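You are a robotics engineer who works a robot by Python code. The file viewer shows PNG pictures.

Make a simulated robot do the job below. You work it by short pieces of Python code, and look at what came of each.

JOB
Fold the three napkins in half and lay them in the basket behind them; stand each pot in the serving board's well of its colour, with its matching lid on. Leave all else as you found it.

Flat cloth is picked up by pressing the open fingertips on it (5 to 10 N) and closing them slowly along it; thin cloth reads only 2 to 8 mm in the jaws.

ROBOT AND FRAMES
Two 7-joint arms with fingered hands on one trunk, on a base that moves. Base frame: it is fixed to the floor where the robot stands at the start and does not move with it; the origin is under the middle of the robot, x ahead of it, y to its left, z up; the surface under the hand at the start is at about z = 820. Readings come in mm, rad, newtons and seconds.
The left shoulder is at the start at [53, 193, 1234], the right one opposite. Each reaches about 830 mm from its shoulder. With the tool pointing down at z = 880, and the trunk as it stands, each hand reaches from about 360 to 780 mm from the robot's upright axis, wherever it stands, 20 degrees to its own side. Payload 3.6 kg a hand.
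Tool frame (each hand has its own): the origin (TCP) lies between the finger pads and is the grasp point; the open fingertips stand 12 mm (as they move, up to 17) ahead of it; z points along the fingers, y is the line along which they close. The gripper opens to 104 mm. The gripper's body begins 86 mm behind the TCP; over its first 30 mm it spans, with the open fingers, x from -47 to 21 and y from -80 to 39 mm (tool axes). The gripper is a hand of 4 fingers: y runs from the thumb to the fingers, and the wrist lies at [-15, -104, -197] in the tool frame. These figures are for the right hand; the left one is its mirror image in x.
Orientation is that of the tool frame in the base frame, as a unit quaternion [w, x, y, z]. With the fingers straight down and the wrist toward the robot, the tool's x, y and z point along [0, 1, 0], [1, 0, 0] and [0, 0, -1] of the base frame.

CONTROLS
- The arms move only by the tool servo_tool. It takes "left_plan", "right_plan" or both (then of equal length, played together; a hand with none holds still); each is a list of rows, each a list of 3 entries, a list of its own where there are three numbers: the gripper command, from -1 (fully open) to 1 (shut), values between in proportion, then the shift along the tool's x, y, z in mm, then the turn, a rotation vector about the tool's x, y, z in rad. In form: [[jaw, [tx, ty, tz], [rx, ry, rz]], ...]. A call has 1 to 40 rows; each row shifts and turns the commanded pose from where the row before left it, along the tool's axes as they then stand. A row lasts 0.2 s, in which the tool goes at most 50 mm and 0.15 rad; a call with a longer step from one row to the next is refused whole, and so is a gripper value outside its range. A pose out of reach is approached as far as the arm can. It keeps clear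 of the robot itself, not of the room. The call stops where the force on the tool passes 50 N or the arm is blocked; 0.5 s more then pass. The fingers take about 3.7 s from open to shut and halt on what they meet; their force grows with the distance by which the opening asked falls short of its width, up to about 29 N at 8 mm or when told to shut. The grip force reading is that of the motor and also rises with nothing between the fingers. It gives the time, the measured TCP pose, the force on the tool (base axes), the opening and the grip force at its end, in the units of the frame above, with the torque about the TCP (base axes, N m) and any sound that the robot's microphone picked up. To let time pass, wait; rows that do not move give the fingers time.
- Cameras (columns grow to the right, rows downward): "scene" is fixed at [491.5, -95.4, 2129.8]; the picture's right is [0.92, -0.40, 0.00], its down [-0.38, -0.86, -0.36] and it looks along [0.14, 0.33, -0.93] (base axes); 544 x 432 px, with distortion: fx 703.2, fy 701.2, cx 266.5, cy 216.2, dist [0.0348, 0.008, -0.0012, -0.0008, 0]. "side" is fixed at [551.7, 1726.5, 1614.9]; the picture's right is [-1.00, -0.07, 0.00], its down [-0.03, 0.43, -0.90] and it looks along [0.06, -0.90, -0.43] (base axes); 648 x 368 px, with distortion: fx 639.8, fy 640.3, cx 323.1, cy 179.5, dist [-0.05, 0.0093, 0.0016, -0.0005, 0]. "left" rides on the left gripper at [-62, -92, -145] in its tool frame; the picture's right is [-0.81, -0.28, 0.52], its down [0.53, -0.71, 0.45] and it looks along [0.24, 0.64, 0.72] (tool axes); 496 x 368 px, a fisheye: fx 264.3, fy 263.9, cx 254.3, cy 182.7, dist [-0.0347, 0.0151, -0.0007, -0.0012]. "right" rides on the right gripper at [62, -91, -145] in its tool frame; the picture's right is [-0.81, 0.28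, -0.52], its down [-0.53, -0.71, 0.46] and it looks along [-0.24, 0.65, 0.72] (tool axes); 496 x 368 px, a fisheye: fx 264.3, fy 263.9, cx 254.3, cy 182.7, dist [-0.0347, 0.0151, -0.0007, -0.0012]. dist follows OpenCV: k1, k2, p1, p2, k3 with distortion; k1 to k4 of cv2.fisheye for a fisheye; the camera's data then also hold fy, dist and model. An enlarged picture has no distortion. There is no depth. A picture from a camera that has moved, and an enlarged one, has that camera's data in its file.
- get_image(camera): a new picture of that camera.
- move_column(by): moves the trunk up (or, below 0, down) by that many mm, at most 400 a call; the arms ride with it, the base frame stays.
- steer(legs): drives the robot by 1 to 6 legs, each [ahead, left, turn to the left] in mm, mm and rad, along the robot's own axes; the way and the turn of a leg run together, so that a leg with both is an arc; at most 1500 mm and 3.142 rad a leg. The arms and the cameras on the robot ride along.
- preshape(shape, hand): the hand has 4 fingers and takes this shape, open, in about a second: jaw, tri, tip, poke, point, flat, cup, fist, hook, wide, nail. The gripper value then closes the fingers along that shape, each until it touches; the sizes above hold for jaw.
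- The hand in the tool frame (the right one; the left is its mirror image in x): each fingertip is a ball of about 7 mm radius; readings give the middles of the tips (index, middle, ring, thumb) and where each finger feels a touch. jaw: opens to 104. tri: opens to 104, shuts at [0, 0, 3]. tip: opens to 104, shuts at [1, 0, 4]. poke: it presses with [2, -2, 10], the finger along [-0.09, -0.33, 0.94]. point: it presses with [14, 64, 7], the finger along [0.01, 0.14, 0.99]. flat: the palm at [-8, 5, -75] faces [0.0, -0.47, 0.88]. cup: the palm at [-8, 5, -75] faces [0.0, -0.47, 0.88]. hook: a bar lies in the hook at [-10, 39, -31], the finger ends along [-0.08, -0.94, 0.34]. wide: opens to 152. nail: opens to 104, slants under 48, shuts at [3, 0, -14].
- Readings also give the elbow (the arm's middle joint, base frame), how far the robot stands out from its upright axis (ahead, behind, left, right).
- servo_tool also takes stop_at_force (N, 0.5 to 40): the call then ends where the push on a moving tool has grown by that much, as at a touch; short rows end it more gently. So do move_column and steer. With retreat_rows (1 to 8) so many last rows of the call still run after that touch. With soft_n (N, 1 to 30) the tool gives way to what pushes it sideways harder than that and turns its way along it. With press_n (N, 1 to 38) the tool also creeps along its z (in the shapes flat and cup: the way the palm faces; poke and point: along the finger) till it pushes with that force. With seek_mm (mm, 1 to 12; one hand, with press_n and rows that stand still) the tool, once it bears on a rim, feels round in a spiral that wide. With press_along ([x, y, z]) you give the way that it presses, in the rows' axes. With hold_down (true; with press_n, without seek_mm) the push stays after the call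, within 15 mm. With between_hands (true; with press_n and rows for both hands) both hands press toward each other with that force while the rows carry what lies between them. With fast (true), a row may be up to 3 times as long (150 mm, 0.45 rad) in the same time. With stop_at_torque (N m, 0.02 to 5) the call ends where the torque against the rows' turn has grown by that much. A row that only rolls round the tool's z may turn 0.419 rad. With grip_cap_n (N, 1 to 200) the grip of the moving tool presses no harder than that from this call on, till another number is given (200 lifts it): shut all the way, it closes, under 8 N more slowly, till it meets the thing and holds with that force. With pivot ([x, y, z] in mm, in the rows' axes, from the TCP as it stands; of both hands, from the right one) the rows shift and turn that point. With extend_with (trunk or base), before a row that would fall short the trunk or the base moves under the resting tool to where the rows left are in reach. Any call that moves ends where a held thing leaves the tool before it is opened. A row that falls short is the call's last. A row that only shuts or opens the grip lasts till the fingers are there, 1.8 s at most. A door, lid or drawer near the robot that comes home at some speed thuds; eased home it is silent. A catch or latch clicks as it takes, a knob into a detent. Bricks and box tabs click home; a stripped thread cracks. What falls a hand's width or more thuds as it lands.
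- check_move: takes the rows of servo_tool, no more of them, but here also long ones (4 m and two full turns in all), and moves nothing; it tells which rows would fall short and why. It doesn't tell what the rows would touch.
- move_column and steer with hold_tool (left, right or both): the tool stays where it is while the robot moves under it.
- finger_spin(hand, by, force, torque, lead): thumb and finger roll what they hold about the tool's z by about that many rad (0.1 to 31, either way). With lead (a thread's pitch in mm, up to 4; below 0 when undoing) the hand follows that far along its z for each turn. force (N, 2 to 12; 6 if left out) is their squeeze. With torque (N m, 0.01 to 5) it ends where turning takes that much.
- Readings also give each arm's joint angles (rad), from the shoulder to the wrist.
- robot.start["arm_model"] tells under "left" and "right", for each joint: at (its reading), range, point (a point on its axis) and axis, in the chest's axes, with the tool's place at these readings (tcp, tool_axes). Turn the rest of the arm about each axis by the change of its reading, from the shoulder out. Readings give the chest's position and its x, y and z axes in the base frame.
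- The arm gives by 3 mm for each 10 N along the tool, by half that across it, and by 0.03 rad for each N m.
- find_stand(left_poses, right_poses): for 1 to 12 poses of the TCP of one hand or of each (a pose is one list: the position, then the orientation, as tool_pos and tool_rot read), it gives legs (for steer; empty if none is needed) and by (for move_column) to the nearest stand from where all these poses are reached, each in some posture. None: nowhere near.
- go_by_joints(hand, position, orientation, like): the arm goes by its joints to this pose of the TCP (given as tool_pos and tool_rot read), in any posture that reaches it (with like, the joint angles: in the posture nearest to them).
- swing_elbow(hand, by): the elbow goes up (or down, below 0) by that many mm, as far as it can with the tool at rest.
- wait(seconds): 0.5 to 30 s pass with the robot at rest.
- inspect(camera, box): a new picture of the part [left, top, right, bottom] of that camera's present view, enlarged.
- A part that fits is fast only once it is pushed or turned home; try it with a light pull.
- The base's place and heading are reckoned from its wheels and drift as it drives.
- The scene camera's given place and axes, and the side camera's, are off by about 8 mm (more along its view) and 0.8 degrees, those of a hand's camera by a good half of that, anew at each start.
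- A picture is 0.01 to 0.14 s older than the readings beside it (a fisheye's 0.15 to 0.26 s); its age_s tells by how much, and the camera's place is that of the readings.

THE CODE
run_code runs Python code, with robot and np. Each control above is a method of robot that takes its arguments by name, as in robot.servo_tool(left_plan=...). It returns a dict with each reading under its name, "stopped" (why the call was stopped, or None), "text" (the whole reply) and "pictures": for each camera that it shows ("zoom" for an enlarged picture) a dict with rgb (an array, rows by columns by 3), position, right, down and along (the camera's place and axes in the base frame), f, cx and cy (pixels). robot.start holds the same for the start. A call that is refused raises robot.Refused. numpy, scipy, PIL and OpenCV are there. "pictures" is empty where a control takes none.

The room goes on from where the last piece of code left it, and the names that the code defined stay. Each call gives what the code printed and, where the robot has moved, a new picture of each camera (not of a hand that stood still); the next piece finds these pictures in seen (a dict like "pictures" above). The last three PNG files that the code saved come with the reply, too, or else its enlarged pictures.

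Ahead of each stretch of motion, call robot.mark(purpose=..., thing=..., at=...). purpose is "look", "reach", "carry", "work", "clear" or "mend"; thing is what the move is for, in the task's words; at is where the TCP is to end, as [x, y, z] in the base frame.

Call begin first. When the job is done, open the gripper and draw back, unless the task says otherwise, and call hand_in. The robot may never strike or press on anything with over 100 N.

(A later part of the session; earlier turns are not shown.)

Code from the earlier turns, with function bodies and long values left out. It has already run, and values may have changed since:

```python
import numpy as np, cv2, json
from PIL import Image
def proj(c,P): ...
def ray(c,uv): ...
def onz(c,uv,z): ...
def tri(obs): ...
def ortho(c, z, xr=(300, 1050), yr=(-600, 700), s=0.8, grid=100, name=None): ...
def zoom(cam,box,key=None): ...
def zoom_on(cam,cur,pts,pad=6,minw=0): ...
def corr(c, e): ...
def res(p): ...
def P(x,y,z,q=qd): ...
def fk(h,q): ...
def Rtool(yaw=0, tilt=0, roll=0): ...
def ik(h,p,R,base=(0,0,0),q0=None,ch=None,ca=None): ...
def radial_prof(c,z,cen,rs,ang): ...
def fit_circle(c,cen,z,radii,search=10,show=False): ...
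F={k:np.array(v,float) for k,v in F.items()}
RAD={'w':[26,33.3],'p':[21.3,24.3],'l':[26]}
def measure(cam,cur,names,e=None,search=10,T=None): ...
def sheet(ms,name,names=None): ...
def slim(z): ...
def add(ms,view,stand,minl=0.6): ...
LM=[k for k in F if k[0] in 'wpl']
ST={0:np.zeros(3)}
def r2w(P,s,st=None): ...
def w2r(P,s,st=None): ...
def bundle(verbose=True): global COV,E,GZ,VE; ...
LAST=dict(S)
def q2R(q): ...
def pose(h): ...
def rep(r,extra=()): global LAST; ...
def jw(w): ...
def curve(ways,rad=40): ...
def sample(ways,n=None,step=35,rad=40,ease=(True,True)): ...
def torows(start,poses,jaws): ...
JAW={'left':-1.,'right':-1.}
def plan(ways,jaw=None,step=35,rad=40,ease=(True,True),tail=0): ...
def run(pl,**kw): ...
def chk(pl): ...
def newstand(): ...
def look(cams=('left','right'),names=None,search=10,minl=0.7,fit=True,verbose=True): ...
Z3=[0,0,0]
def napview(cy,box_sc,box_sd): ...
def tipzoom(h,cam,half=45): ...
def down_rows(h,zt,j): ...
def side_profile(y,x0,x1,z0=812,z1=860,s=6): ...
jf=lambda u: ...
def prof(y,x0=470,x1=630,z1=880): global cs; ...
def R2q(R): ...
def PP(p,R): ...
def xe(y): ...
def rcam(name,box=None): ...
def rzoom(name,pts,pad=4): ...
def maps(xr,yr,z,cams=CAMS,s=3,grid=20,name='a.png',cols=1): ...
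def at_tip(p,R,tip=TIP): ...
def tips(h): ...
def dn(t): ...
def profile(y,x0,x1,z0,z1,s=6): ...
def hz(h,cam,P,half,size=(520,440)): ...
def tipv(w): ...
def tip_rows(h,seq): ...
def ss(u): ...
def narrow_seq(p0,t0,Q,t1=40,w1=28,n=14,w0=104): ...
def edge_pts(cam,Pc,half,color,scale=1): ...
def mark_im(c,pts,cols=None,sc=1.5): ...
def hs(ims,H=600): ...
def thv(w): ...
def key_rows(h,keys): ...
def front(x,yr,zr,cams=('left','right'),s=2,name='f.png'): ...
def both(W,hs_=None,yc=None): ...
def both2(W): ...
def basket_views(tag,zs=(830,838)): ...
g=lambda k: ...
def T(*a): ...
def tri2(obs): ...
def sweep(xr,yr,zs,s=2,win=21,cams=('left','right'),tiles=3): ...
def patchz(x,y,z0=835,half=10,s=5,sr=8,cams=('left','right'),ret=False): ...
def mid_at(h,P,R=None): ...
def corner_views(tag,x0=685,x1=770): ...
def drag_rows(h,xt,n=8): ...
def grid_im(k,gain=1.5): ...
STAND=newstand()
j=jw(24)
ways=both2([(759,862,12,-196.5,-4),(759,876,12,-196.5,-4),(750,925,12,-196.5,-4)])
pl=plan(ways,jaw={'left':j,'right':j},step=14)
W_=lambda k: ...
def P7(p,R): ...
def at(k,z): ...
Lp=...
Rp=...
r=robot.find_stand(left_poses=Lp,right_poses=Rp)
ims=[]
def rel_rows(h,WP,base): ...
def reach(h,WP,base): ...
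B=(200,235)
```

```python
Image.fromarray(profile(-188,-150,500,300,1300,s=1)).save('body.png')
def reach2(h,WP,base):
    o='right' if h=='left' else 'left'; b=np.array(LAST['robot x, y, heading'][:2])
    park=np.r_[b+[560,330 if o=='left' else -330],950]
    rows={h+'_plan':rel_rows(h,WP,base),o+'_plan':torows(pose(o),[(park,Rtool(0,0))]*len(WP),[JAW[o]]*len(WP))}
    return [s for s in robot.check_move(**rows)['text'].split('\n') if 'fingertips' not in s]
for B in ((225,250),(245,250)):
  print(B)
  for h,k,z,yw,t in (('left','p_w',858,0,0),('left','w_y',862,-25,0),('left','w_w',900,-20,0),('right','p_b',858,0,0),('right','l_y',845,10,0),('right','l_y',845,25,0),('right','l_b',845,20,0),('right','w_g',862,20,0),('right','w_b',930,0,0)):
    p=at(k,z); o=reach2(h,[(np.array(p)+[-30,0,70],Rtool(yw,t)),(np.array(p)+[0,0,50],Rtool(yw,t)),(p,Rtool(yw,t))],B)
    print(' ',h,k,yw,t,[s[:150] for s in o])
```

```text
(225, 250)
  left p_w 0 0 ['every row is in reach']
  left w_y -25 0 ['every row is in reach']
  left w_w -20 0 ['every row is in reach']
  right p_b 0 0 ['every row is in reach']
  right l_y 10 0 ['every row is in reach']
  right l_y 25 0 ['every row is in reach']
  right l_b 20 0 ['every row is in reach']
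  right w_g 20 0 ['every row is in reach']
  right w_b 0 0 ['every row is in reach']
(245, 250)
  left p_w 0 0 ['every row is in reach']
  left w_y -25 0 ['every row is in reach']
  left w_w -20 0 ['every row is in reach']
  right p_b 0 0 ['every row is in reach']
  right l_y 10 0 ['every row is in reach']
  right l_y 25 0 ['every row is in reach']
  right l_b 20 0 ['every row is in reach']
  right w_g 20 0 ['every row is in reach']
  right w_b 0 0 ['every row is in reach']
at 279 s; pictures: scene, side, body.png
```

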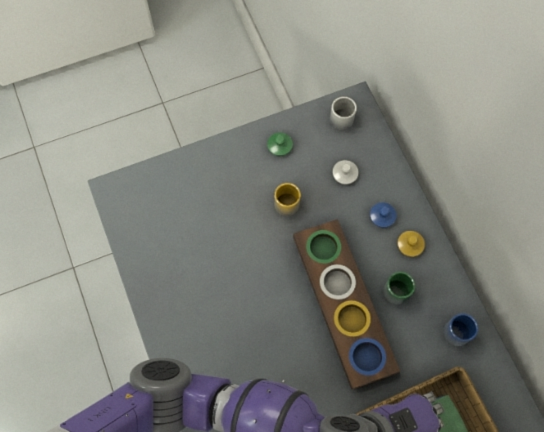

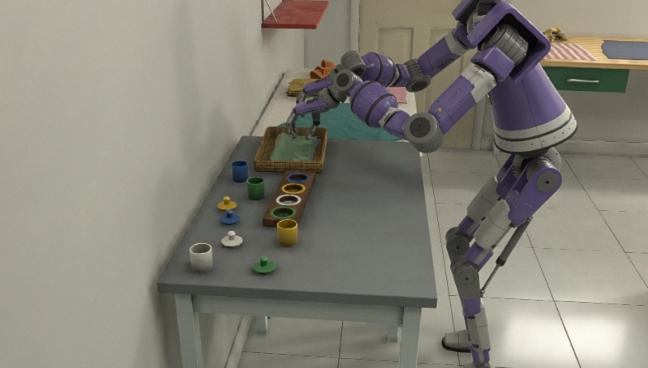

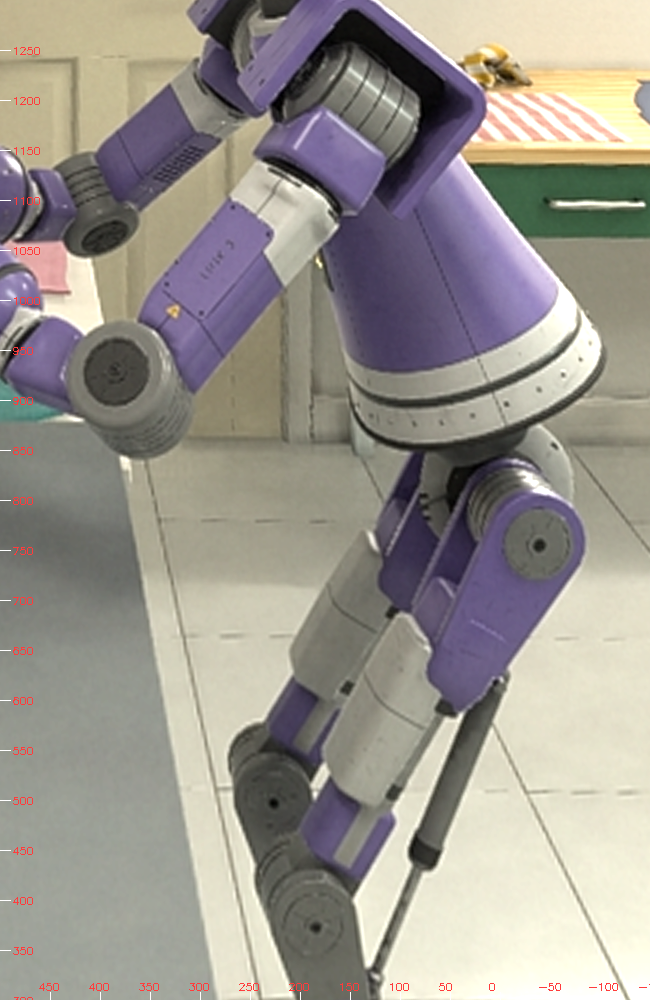

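```python
robot.mark(purpose='reach',thing='green pot',at=[856,124,858])
r=rep(robot.steer(legs=[[103,450,0]]))
STAND=newstand(); print(STAND)
for h in ('right','left'):
    r=rep(robot.preshape(shape='tri',hand=h)); JAW[h]=-1.
    p,R=pose(h); print(h,((tips(h)-p)@R).round(1))
ms=look(search=14,verbose=True); print(ST[STAND])
```

```text
t 283.1 stopped: None | base [234.9, 258.0, 0.017]
  left [847.1, 352.5, 925.0] z [ 0.203 -0.    -0.979] y [ 0.979 -0.001  0.203] F [0.2, -0.1, 0.2] w 25.0 g 0.0
  right [843.9, 154.9, 925.3] z [ 0.208  0.    -0.978] y [0.978 0.001 0.208] F [-0.2, 0.2, 0.2] w 23.0 g 0.0
8
t 284.0 stopped: None | base [234.9, 258.2, 0.017]
  left [847.4, 353.1, 925.0] z [ 0.203 -0.    -0.979] y [ 0.979 -0.001  0.203] F [0.2, -0.3, 0.2] w 25.0 g 0.1
  right [844.1, 155.5, 925.2] z [ 0.208  0.    -0.978] y [0.978 0.001 0.208] F [-0.3, 0.3, 0.3] w 96.6 g 0.1
right [[  7.1  57.9   3.5]
 [ -9.1  57.7   3.7]
 [-24.8  -7.9 -49.8]
 [  0.5 -57.6   1.7]]
t 285.1 stopped: None | base [234.9, 258.2, 0.017]
  left [847.4, 353.1, 925.0] z [ 0.203 -0.    -0.979] y [ 0.979 -0.001  0.203] F [0.3, -0.3, 0.2] w 97.1 g 0.0
  right [844.1, 155.5, 925.2] z [ 0.208  0.    -0.978] y [0.978 0.001 0.208] F [-0.4, 0.2, 0.1] w 96.7 g 0.1
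left [[ -8.7  58.1   3.1]
 [  9.2  58.1   4. ]
 [ 25.3  -6.6 -51.9]
 [ -0.4 -58.1   1.7]]
cost 47.1 n 469 g [843.6  871.4  828.99 823.94  33.53  25.    26.  ]
scene [-0.  -3.3  9.6] [-0.09 -0.11 -0.57]
side [-3.  -0.1 -2.7] [ 0.76  0.01 -0.21]
left [ 1.5 -3.1 11.2] [ 0.29 -0.09  0.46]
right [ -0.9  -0.4 -12.6] [0.33 0.3  0.04]
stand 1 [2.8 3.4] -0.05
stand 2 [-0.3  5.5] -0.2
stand 3 [ 1.6 -3.2] -0.16
stand 4 [-0.2 -2.2] -0.28
stand 5 [ 0.7 -4.5] -0.3
stand 6 [ 0.6 -0.9] -0.38
stand 7 [-1.4 -5.4] -0.54
stand 8 [ 6.3 -3.9] -0.54
{'l_b': [900.9, 272.1, 829.0], 'l_g': [776.4, 494.3, 829.0], 'l_w': [872.4, 384.6, 829.0], 'l_y': [924.0, 197.3, 829.0], 'p_b': [923.3, 9.6, 871.4], 'p_g': [856.2, 123.5, 871.4], 'p_w': [918.6, 499.2, 871.4], 'p_y': [736.7, 369.3, 871.4], 'w_b': [747.0, 33.1, 843.6], 'w_g': [762.3, 254.2, 843.6], 'w_w': [757.1, 180.5, 843.6], 'w_y': [752.1, 106.9, 843.6]}
[ 6.346 -3.913 -0.009]
at 294 s; pictures: scene, right, left, side, m.png
```

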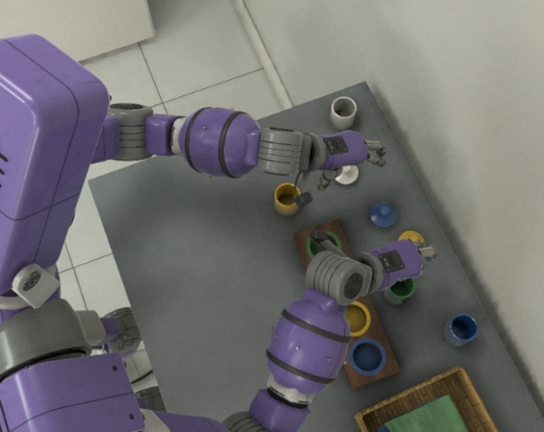

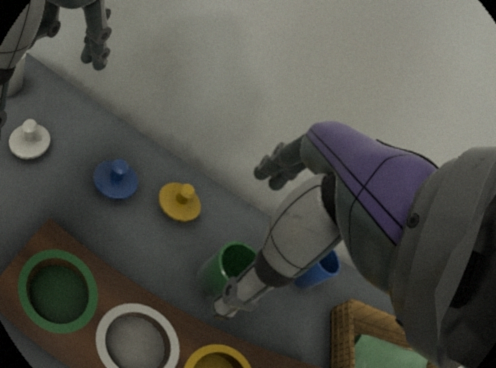

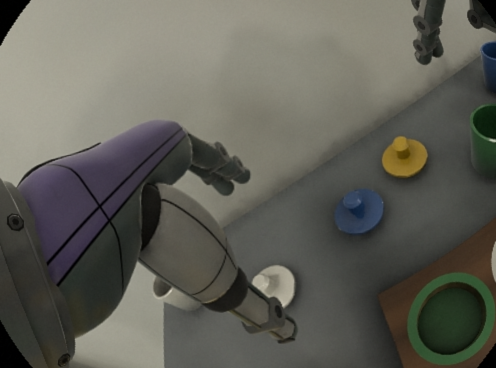

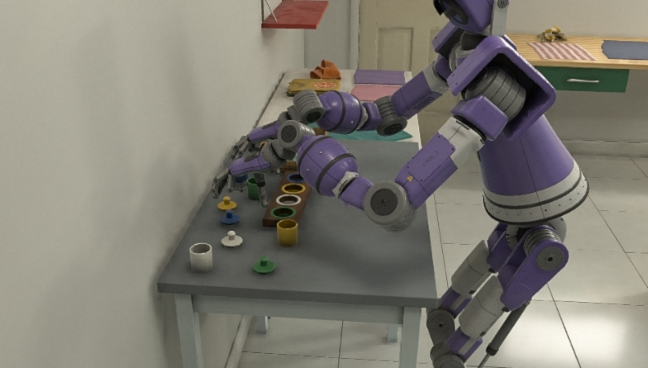

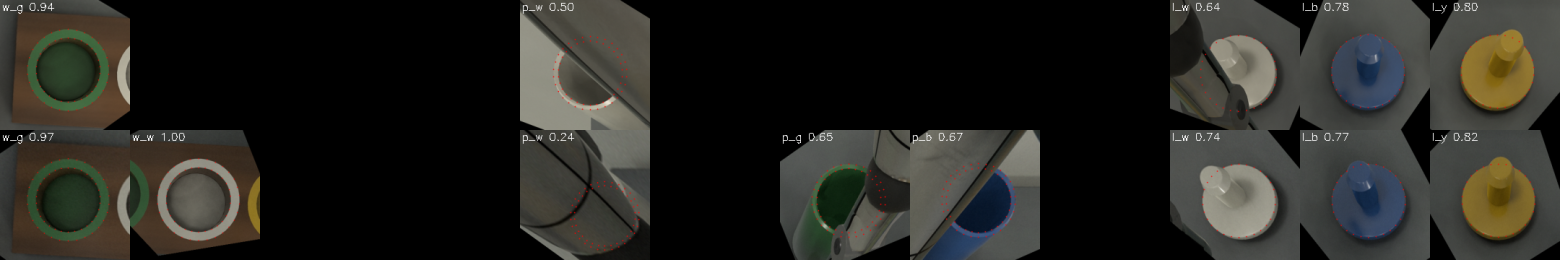

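```python
print({k:W_(k).round(1).tolist() for k in LM}); print(LAST['left_elbow'],LAST['right_elbow'])
def A(k,z,d=(0,0)): p=W_(k); return np.array([p[0]+d[0],p[1]+d[1],z])
robot.mark(purpose='reach',thing='green pot and white pot',at=list(map(float,A('p_g',856))))
j=jw(76)
ways={'right':[(A('p_g',912,(-2,8)),Rtool(8,3)),(A('p_g',897),Rtool(10,0))],'left':[(A('p_w',918,(-15,-30)),Rtool(0,3)),(A('p_w',897),Rtool(0,0))]}
pl=plan(ways,jaw={'left':j,'right':j},step=26)
r=robot.check_move(**pl); print(r['text'][:200])
if 'every row' in r['text']:
    r=run(pl); print(LAST['left_elbow'],LAST['right_elbow'])
    ms=look(search=6,verbose=False); print(ST[STAND])
```

```text
{'w_g': [755.9, 263.0, 843.6], 'w_w': [751.4, 189.3, 843.6], 'w_y': [747.1, 115.6, 843.6], 'w_b': [742.8, 41.8, 843.6], 'p_w': [909.9, 509.5, 871.4], 'p_y': [729.3, 377.9, 871.4], 'p_g': [851.0, 133.3, 871.4], 'p_b': [919.2, 20.0, 871.4], 'l_g': [767.8, 503.3, 829.0], 'l_w': [864.8, 394.5, 829.0], 'l_b': [894.4, 282.2, 829.0], 'l_y': [918.1, 207.7, 829.0]}
[488.0, 542.0, 1015.0] [488.0, -39.0, 1016.0]
every row is in reach
left fingertips at the last pose, as now bent (base frame): [[968.0, 500.0, 894.0], [969.0, 518.0, 893.0], [903.0, 534.0, 952.0], [850.0, 509.0, 895.0]]
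right fingertips at the l
t 297.0 stopped: None | base [234.9, 258.2, 0.017]
  left [910.0, 509.0, 897.2] z [ 0.001 -0.004 -1.   ] y [ 1.    -0.001  0.001] F [0.4, -0.5, 0.2] w 76.0 g 0.1
  right [851.3, 133.4, 896.8] z [ 0.001  0.002 -1.   ] y [0.984 0.178 0.002] F [-0.2, 0.4, 0.2] w 75.3 g 0.0
   left joints allow a turn about the tool's z of [0.698, -1.222]
   right joints allow a turn about the tool's z of [1.745, -1.396]
[521.0, 573.0, 1069.0] [507.0, -45.0, 1038.1]
[ 6.462 -2.86  -0.011]
at 297 s; pictures: scene, right, left, side, m.png
```

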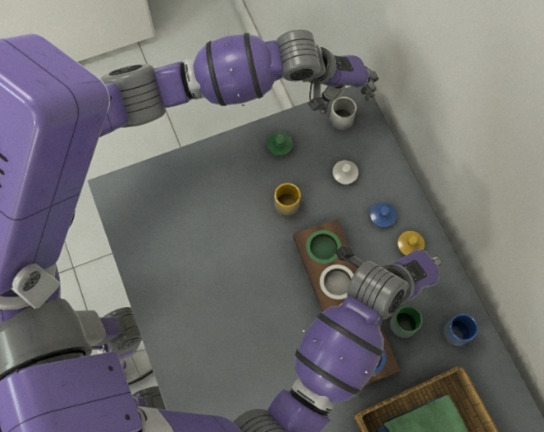

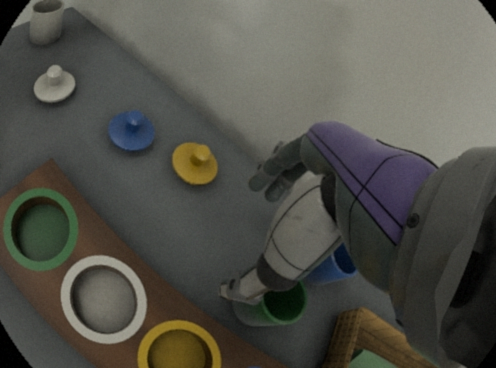

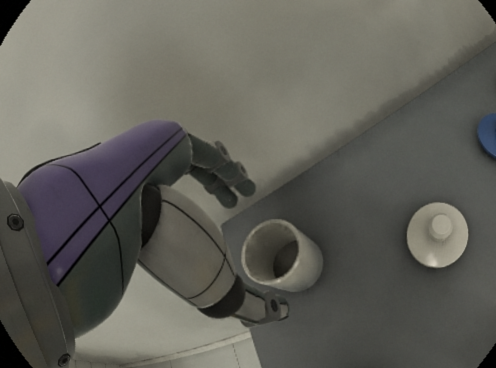

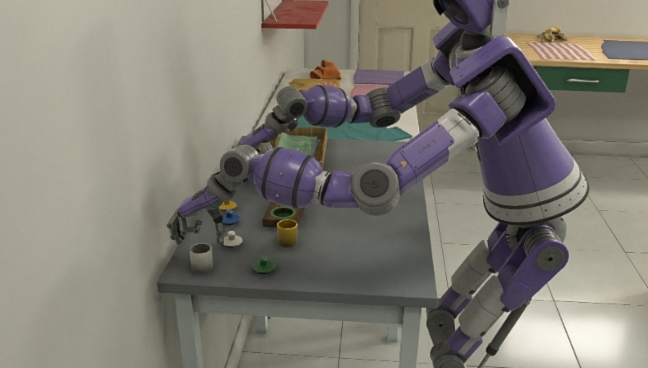

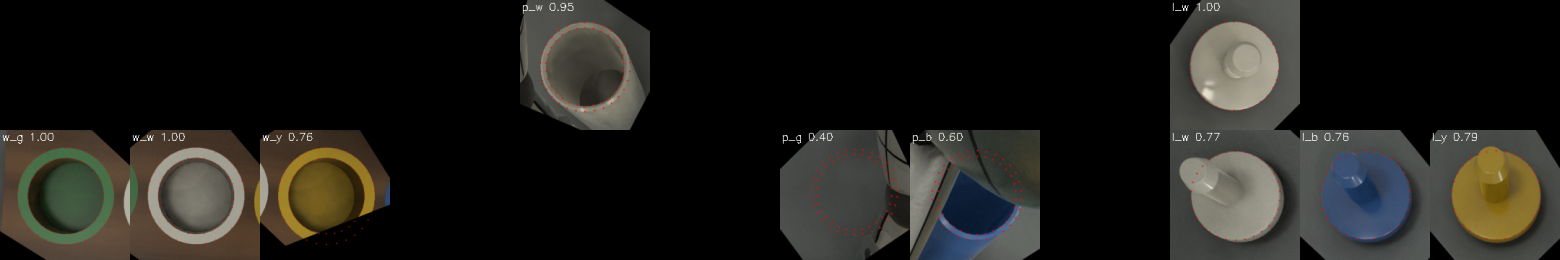

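```python
print(LAST['text'][:600] if False else '')
c=rcam('scene'); print('scene guess',onz(c,(406,319),871.4))
cr=rcam('right'); print('right guess',onz(cr,(284,302),871.4))
g=onz(c,(406,319),871.4)[0]
ims=[]
for n in ('scene','right'):
    cz=rzoom(n,[g+[a*42,b*42,0] for a in(-1,1) for b in(-1,1)])
    f=fit_circle(cz,g[:2],871.4,RAD['p'],12); print(n,f['c'].round(1),f['r'].round(1),round(f['inl'],2)); ims+= [cv2.resize(f['im'],(430,430)),cv2.resize(cz['rgb'],(430,430))]
Image.fromarray(np.vstack([np.hstack(ims[:2]),np.hstack(ims[2:])])).save('gp.png')
cur=robot.get_image(camera='scene')['pictures']['scene']
m=measure('scene',cur,LM,search=8)
for k,v in m.items(): print(k,(v['c']-F[k]).round(1),round(v['inl'],2))
m=ms[0]
for mm in ms:
    for k,v in mm.items(): print(v['cam'],k,(v['c']-W_(k)).round(1),v['r'].round(1),round(v['inl'],2))
```

```text
scene guess [[830.715  72.404 871.4  ]]
right guess [[830.738  71.876 871.4  ]]
scene [835.1  71.  871.4] [21.8 25. ] 0.83
right [836.1  73.1 871.4] [21.9 25.1] 0.69
w_g [0.  0.1 0. ] 0.92
w_w [ 0.1 -0.   0. ] 0.82
w_y [-1.1  7.   0. ] 0.3
w_b [ 1.  -0.8  0. ] 0.3
p_w [0.2 0.1 0. ] 0.94
p_y [0.1 0.1 0. ] 1.0
p_g [-8.3 -0.4  0. ] 0.4
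p_b [0.  0.1 0. ] 0.9
l_g [-0.2 -0.1  0. ] 0.78
l_w [-0.2 -0.4  0. ] 1.0
l_b [0.2 0.1 0. ] 0.78
l_y [-0.4 -0.2  0. ] 0.7
left p_w [-0.4  0.6 -0.4] [21.8 24.9] 0.95
left l_w [-0.2  1.  -0.4] [26.] 1.0
right w_g [-0.3  0.4 -0.5] [26.4 33.5] 1.0
right w_w [-0.4  0.1 -0.5] [26.4 33.6] 1.0
right w_y [-0.5 -0.1 -0.5] [26.4 33.6] 0.76
right p_g [ 1.8 -4.4 -0.5] [20.9 23.8] 0.4
right p_b [-0.2 -0.5 -0.5] [21.8 24.8] 0.6
right l_w [-0.1  0.3 -0.4] [26.] 0.77
right l_b [ 0.1  0.2 -0.5] [26.] 0.76
right l_y [ 0.1 -0.1 -0.4] [26.] 0.79
at 297 s; pictures: gp.png
```

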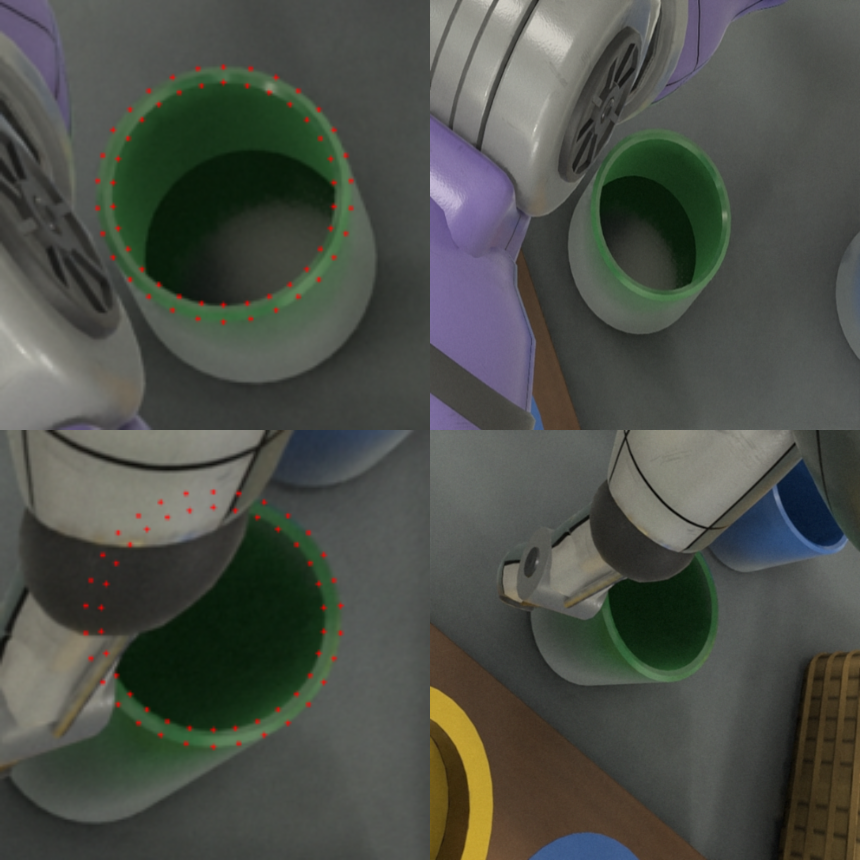

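```python
POS={k:W_(k) for k in LM}
POS['p_w']=ms[0]['p_w']['c'].copy(); POS['p_g']=np.array([836.,72.7,871.4])
for k in ('w_g','w_w','w_y'): POS[k]=ms[1][k]['c'].copy()
print({k:v.round(1).tolist() for k,v in POS.items()})
def B(k,z,d=(0,0)): return np.array([POS[k][0]+d[0],POS[k][1]+d[1],z])
def circ(cam,P,radii,search=5):
    P=np.array(P,float); R=max(radii)+search+4
    try: cz=rzoom(cam,[P+[a*R,b*R,0] for a,b in((1,0),(-1,0),(0,1),(0,-1),(.7,.7),(-.7,.7),(.7,-.7),(-.7,-.7))])
    except Exception as e: print(cam,'no view',e); return None
    if cz is None: return None
    f=fit_circle(cz,P[:2],P[2],radii,search)
    if f is not None: f['cam']=cz
    return f
def circs(items,name):
    ims=[];out=[]
    for cam,P,radii in items:
        f=circ(cam,P,radii); out.append(f)
        if f is None: print(cam,'none'); continue
        print(cam,f['c'].round(1),'d',(f['c']-P)[:2].round(1),'r',f['r'].round(2),'inl',round(f['inl'],2)); ims.append(cv2.resize(f['im'],(260,260)))
    if ims: Image.fromarray(np.hstack(ims)).save(name)
    return out
robot.mark(purpose='reach',thing='green pot and white pot',at=list(map(float,B('p_g',857))))
j=jw(68)
ways={'right':[(B('p_g',897,(1,8)),Rtool(6,0)),(B('p_g',888),Rtool(5,0))],'left':[(B('p_w',880),Rtool(0,0)),(B('p_w',857),Rtool(0,0))]}
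r=run(plan(ways,jaw={'left':j,'right':j},step=16))
o=circs([('right',POS['p_g'],RAD['p']),('left',POS['p_w'],RAD['p']),('right',POS['w_y'],RAD['w']),('right',POS['w_w'],RAD['w']),('right',POS['w_b'],RAD['w'])],'k1.png')
```

```text
{'w_g': [755.4, 262.7, 843.6], 'w_w': [751.1, 188.8, 843.6], 'w_y': [746.7, 114.9, 843.6], 'w_b': [743.0, 41.2, 844.1], 'p_w': [909.1, 509.6, 871.4], 'p_y': [729.0, 377.1, 871.8], 'p_g': [836.0, 72.7, 871.4], 'p_b': [919.5, 19.6, 871.9], 'l_g': [767.3, 502.6, 829.4], 'l_w': [864.5, 394.0, 829.4], 'l_b': [894.2, 281.8, 829.4], 'l_y': [918.1, 207.3, 829.4]}
t 298.8 stopped: None | base [234.9, 258.2, 0.017]
  left [908.9, 509.9, 856.6] z [-0.001  0.004 -1.   ] y [ 1.    -0.003 -0.001] F [0.4, -0.3, 0.7] w 67.8 g 0.0
  right [835.1, 72.5, 888.2] z [ 0.004 -0.001 -1.   ] y [0.997 0.081 0.004] F [-0.3, 0.3, 0.2] w 69.5 g 0.0
   left joints allow a turn about the tool's z of [0.698, -1.047]
   right joints allow a turn about the tool's z of [1.92, -1.571]
right [833.6  68.8 871.4] d [-2.4 -3.9] r [21.83 24.9 ] inl 0.72
left [908.6 509.1 871.4] d [-0.5 -0.5] r [21.71 24.76] inl 0.68
right [746.6 114.9 843.6] d [-0.1  0. ] r [26.39 33.54] inl 1.0
right [751.4 188.7 843.6] d [ 0.3 -0.1] r [26.37 33.61] inl 1.0
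right [741.8  41.4 844.1] d [-1.2  0.2] r [26.25 33.37] inl 0.7
at 299 s; pictures: scene, right, left, side, k1.png
```

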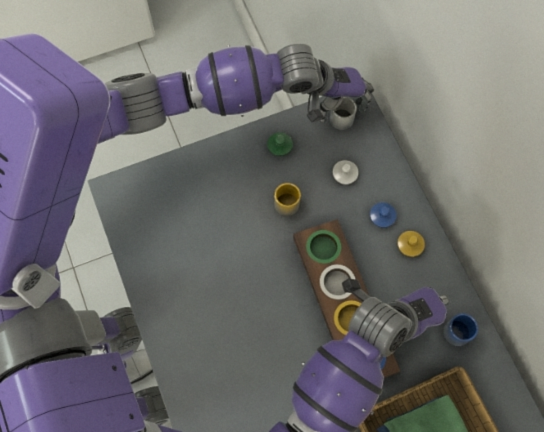

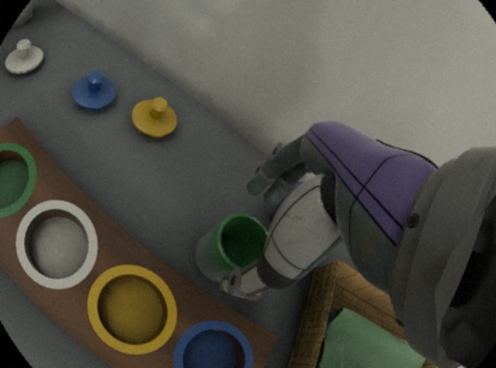

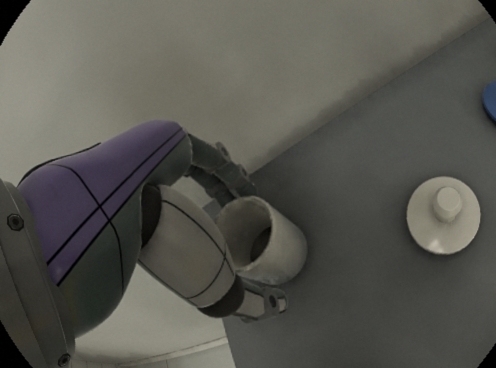

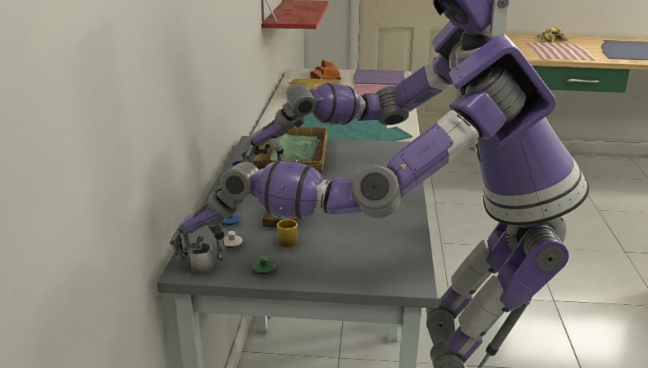

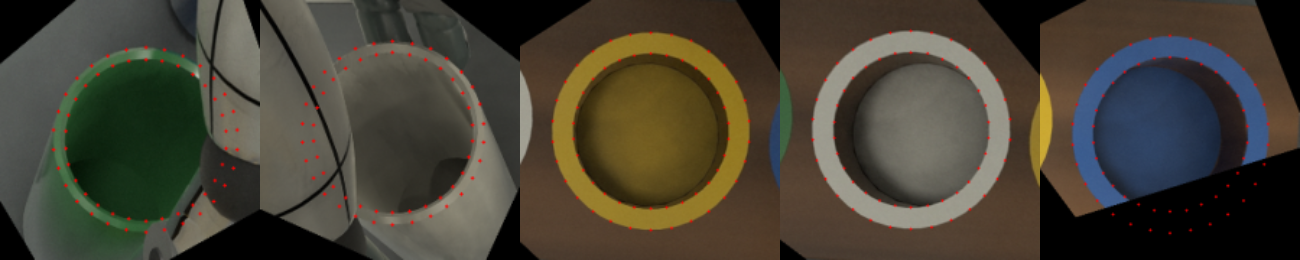

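```python
POS['p_g']=o[0]['c'].copy()
r=rep(robot.wait(seconds=0.5))
o2=circs([('right',POS['p_g'],RAD['p']),('left',POS['p_w'],RAD['p'])],'k2.png')
```

```text
t 299.3 stopped: None | base [234.9, 258.2, 0.017]
  left [908.9, 509.9, 856.7] z [-0.001  0.004 -1.   ] y [ 1.    -0.003 -0.001] F [0.4, -0.3, 0.6] w 67.8 g 0.2
  right [835.6, 72.5, 888.2] z [ 0.001 -0.001 -1.   ] y [0.997 0.081 0.001] F [-0.3, 0.4, 0.4] w 69.5 g 0.0
   left_mean force [0.43, -0.31, 0.64]
   right_mean force [-0.33, 0.3, 0.28]
right [834.9  69.3 871.4] d [1.3 0.5] r [21.89 24.98] inl 0.75
left [909.1 509.4 871.4] d [ 0.  -0.2] r [21.78 24.84] inl 0.65
at 299 s; pictures: scene, side, k2.png
```

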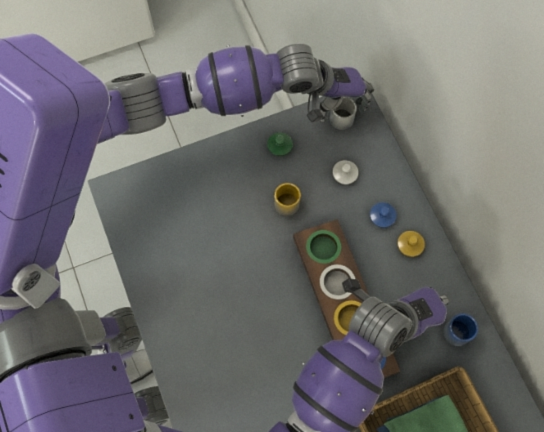

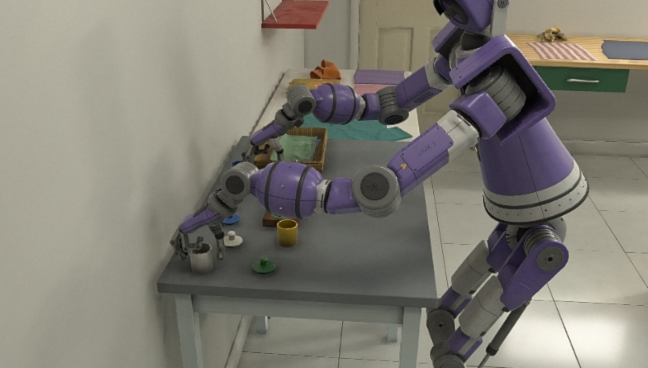

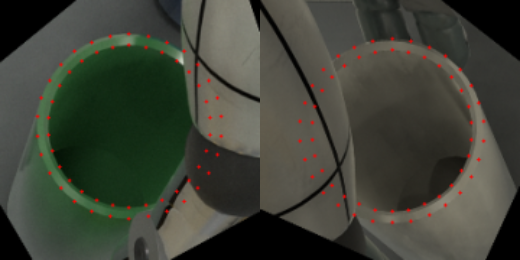

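```python
import time
POS['p_g']=o2[0]['c'].copy()
j=jw(68)
r=run(plan({'right':[(B('p_g',875),Rtool(5,0)),(B('p_g',857),Rtool(5,0))]},jaw={'right':j},step=13))
r=run({'left_plan':[[1.,Z3,Z3]]*2,'right_plan':[[1.,Z3,Z3]]*2},grip_cap_n=12)
for h in ('left','right'):
    p,R=pose(h); print(h,((tips(h)-p)@R).round(1))
time.sleep(0.6)
o3=circs([('right',POS['p_g'],RAD['p']),('left',POS['p_w'],RAD['p'])],'k3.png')
Image.fromarray(profile(509,850,990,810,930,s=6)).save('prof30.png')
```

```text
t 300.3 stopped: None | base [234.9, 258.2, 0.017]
  left [909.0, 510.0, 856.8] z [-0.001  0.004 -1.   ] y [ 1.    -0.003 -0.001] F [0.5, -0.2, 0.6] w 67.8 g 0.1
  right [834.9, 69.7, 857.3] z [-0.004  0.001 -1.   ] y [ 0.996  0.09  -0.004] F [-0.3, 0.4, 0.3] w 69.5 g 0.1
   right joints allow a turn about the tool's z of [1.92, -1.396]
t 302.6 stopped: None | base [234.9, 258.2, 0.017]
  left [909.0, 510.0, 856.8] z [-0.001  0.004 -1.   ] y [ 1.    -0.003 -0.001] F [0.3, -0.2, 0.8] w 42.2 g 11.5
  right [834.8, 69.6, 857.4] z [-0.004  0.001 -1.   ] y [ 0.996  0.09  -0.004] F [-0.1, 0.4, 0.2] w 41.8 g 11.8
   left_mean force [0.4, -0.28, 0.65]
   left_touch [[-7.9, 23.4, 4.0], [7.3, 22.8, 4.2], None, [-2.0, -25.6, 2.7]]
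   right_mean force [-0.22, 0.39, 0.29]
   right_touch [[7.2, 22.6, 4.1], [-6.9, 24.7, 3.7], None, [0.8, -25.1, 2.8]]
   left joints allow a turn about the tool's z of [0.698, -1.047]
   right joints allow a turn about the tool's z of [1.92, -1.396]
left [[ -9.1  27.8   4.1]
 [  9.2  26.8   3.8]
 [ 25.3  -5.8 -65.7]
 [  0.1 -29.7   3.1]]
right [[  9.2  27.2   3.8]
 [ -8.8  27.7   3.5]
 [-25.   -6.3 -63.3]
 [ -0.1 -29.9   3.2]]
right [833.8  69.2 871.4] d [-1.1 -0. ] r [22.01 25.14] inl 0.59
left [907.6 509.1 871.4] d [-1.5 -0.5] r [21.74 24.8 ] inl 0.62
at 303 s; pictures: scene, right, left, side, k3.png, prof30.png
```

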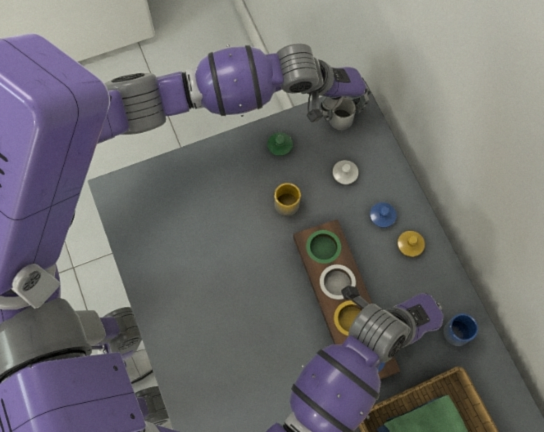

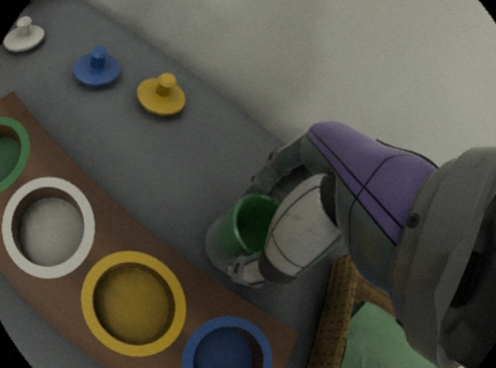

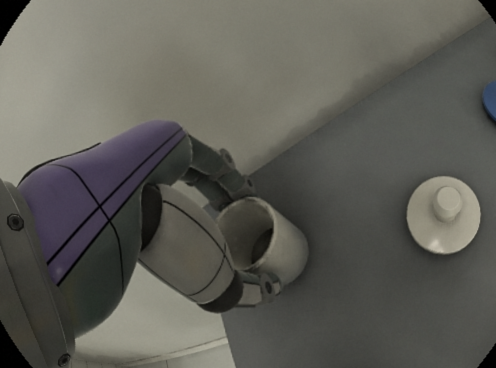

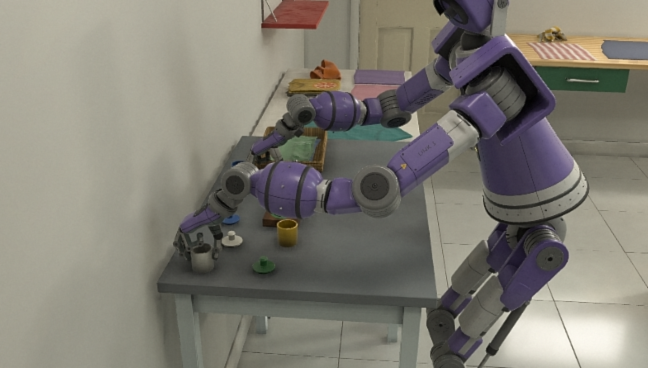

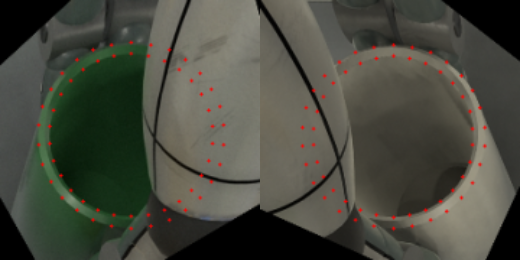

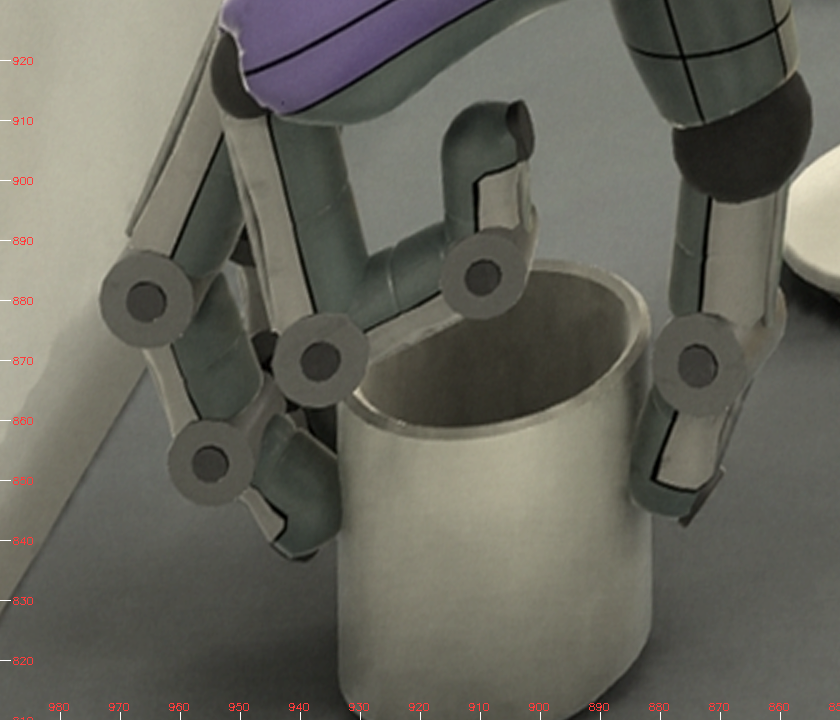

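```python
HOLD={}
for h,f in (('right',o3[0]),('left',o3[1])):
    p,R=pose(h); HOLD[h]=R.T@(f['c']-p); print(h,HOLD[h].round(1))
def over(h,k,z,yaw,d=(0,0)):
    R=Rtool(yaw,0); o=R@HOLD[h]; return (np.array([POS[k][0]-o[0]+d[0],POS[k][1]-o[1]+d[1],z]),R)
robot.mark(purpose='carry',thing='green pot',at=list(map(float,B('w_g',862))))
p,R=pose('right')
ways={'right':[(p+[0,0,25],R),(p+[-12,25,48],Rtool(8,0)),over('right','w_g',902,18,(10,-30)),over('right','w_g',886,20)]}
pl=plan(ways,jaw={'right':1.},step=26)
r=robot.check_move(**pl); print(r['text'][:30])
def rim(h): p,R=pose(h); return p+R@HOLD[h]
if 'every row' in r['text']:
    r=run(pl); time.sleep(0.8); r=rep(robot.wait(seconds=0.5)) if False else r
    o4=circs([('right',rim('right'),RAD['p']),('right',POS['w_g'],RAD['w']),('right',POS['w_w'],RAD['w'])],'k4.png')
    Image.fromarray(profile(POS['w_g'][1],700,810,825,915,s=8)).save('prof31.png')
```

```text
right [ -0.2  -1.1 -14. ]
left [ -0.8  -1.4 -14.6]
every row is in reach
right fi
t 305.5 stopped: None | base [234.9, 258.2, 0.017]
  left [909.0, 510.0, 856.9] z [-0.001  0.004 -1.   ] y [ 1.    -0.003 -0.001] F [0.2, -0.2, 0.8] w 41.7 g 12.0
  right [756.2, 263.8, 885.5] z [-0.001 -0.004 -1.   ] y [ 0.94   0.341 -0.002] F [-0.4, 0.1, -0.5] w 41.8 g 11.6
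   left_touch [[-7.7, 24.2, 3.1], [7.5, 22.3, 3.3], None, [-1.3, -25.6, 3.4]]
   right_touch [[7.1, 23.4, 4.4], [-7.1, 23.8, 3.3], None, [1.7, -25.1, 3.3]]
   right joints allow a turn about the tool's z of [1.571, -2.094]
right [755.3 262.8 899.5] d [ 0.1 -0.4] r [21.96 25.09] inl 0.6
right [754.7 263.5 843.6] d [-0.7  0.7] r [26.03 33.24] inl 0.62
right [751.1 189.2 843.6] d [0.  0.3] r [26.38 33.64] inl 0.9
at 306 s; pictures: scene, right, side, k4.png, prof31.png
```

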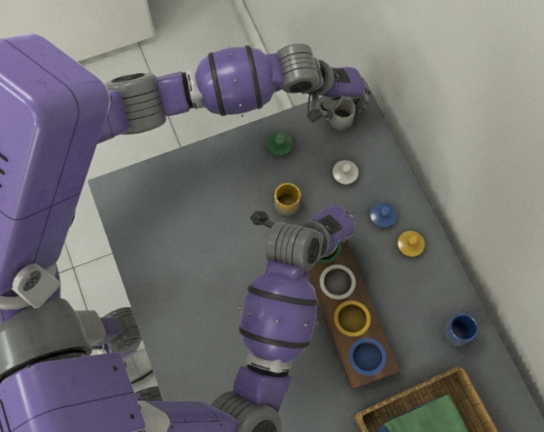

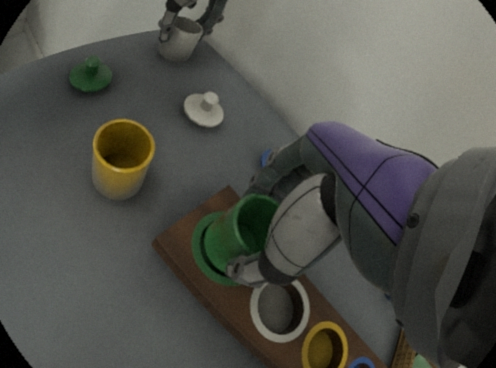

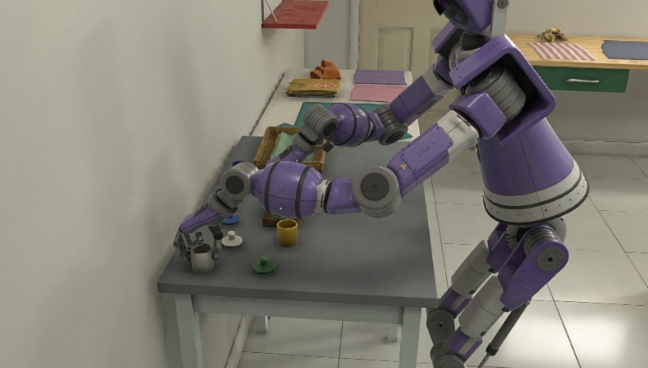

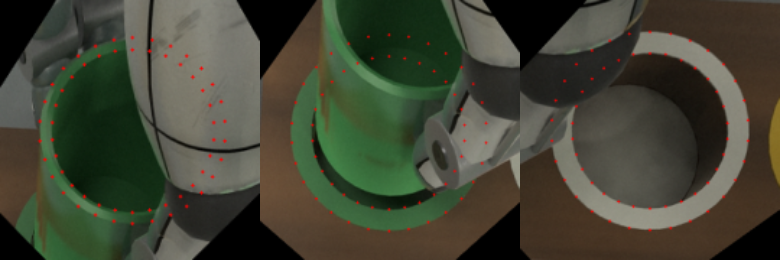

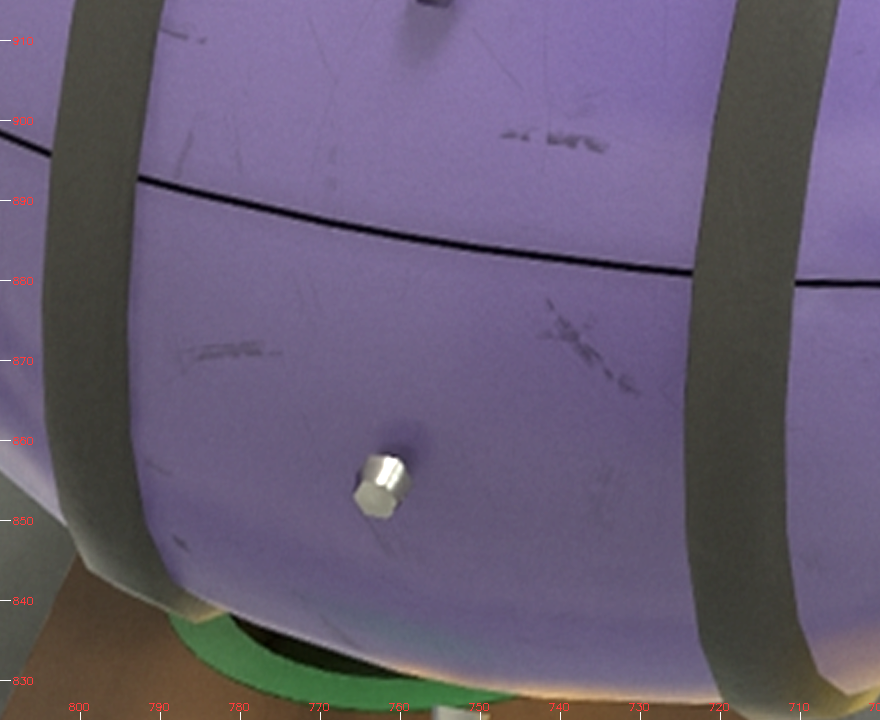

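```python
f=circ('right',[755.3,263,848.6],[25.],3); print('bottom',f['c'].round(1),f['r'],f['inl'])
p,R=pose('right')
pl=plan({'right':[(np.array([p[0]-0.2,p[1]+0.2,858.5]),R)]},jaw={'right':1.},step=5,ease=(True,False))
r=run(pl,stop_at_force=4)
```

```text
bottom [755.7 263.8 848.6] [24.484] 0.5916666666666667
t 307.5 stopped: stopped in row 7 (right hand): the force on the tool changed by as much as was asked; the commanded pose now lies on the row's line, as far along as the tool got | base [234.9, 258.2, 0.017]
  left [908.7, 509.9, 856.9] z [-0.001  0.004 -1.   ] y [ 1.    -0.003 -0.001] F [-0.1, -0.2, 1.1] w 41.7 g 11.5
  right [756.7, 263.9, 865.3] z [-0.001 -0.004 -1.   ] y [ 0.94   0.341 -0.002] F [-0.2, 0.3, 0.5] w 41.5 g 11.5
   left_touch [[-7.7, 22.6, 3.7], [8.4, 22.6, 3.6], None, [-1.0, -25.0, 3.9]]
   right_touch [[6.7, 23.0, 3.7], [-6.8, 23.0, 4.2], None, [1.8, -25.0, 2.9]]
   right joints allow a turn about the tool's z of [1.745, -2.094]
   stopped in row 7 (right hand) the force on the tool changed by as much as was asked; the commanded pose now lies on the row's line, as far along as the tool got
at 308 s; pictures: scene, right, side, 1465_zoom.png
```

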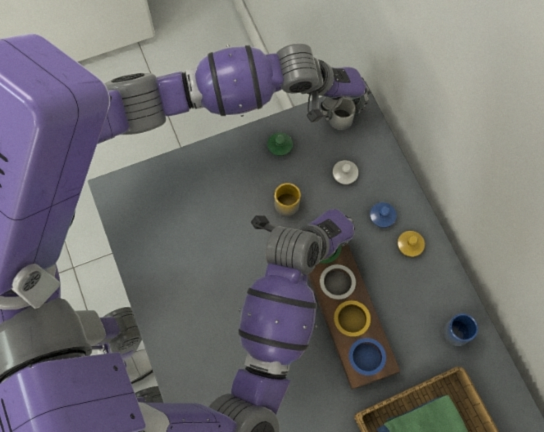

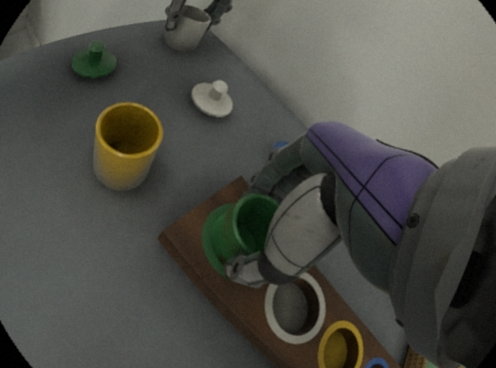

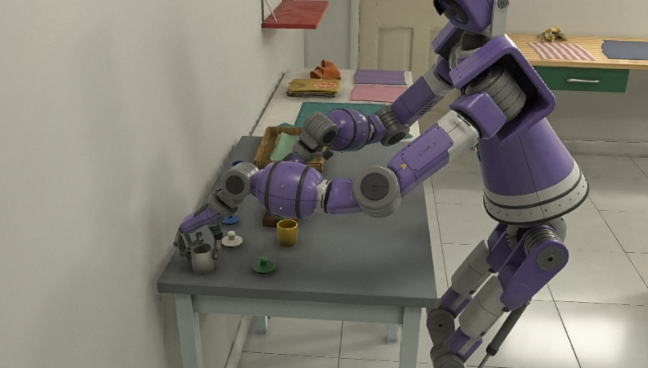

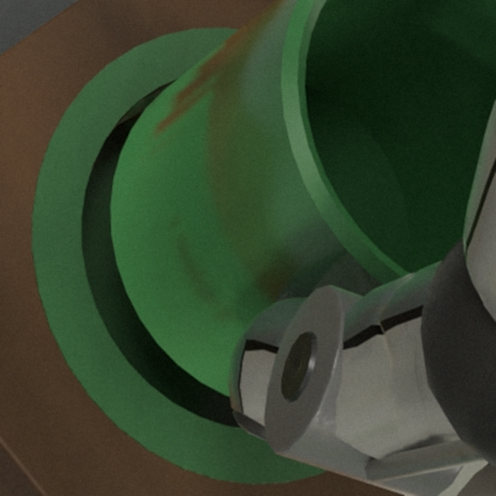

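```python
c=o[3]['cam']  # earlier view of the white well from the right hand
ims=[]
for z in (824,826,828,830):
    im=ortho(c,z,(POS['w_w'][0]-36,POS['w_w'][0]+36),(POS['w_w'][1]-36,POS['w_w'][1]+36),s=5,grid=0).copy()
    for a in np.linspace(0,2*np.pi,48): cv2.circle(im,(int(180+5*26.4*np.cos(a)),int(180+5*26.4*np.sin(a))),1,(255,0,0),-1)
    cv2.putText(im,str(z),(4,16),0,0.6,(255,255,255),1); ims.append(np.clip(im*1.5,0,255).astype(np.uint8))
Image.fromarray(np.hstack(ims)).save('wd.png')
```

```text
at 308 s; pictures: wd.png
```

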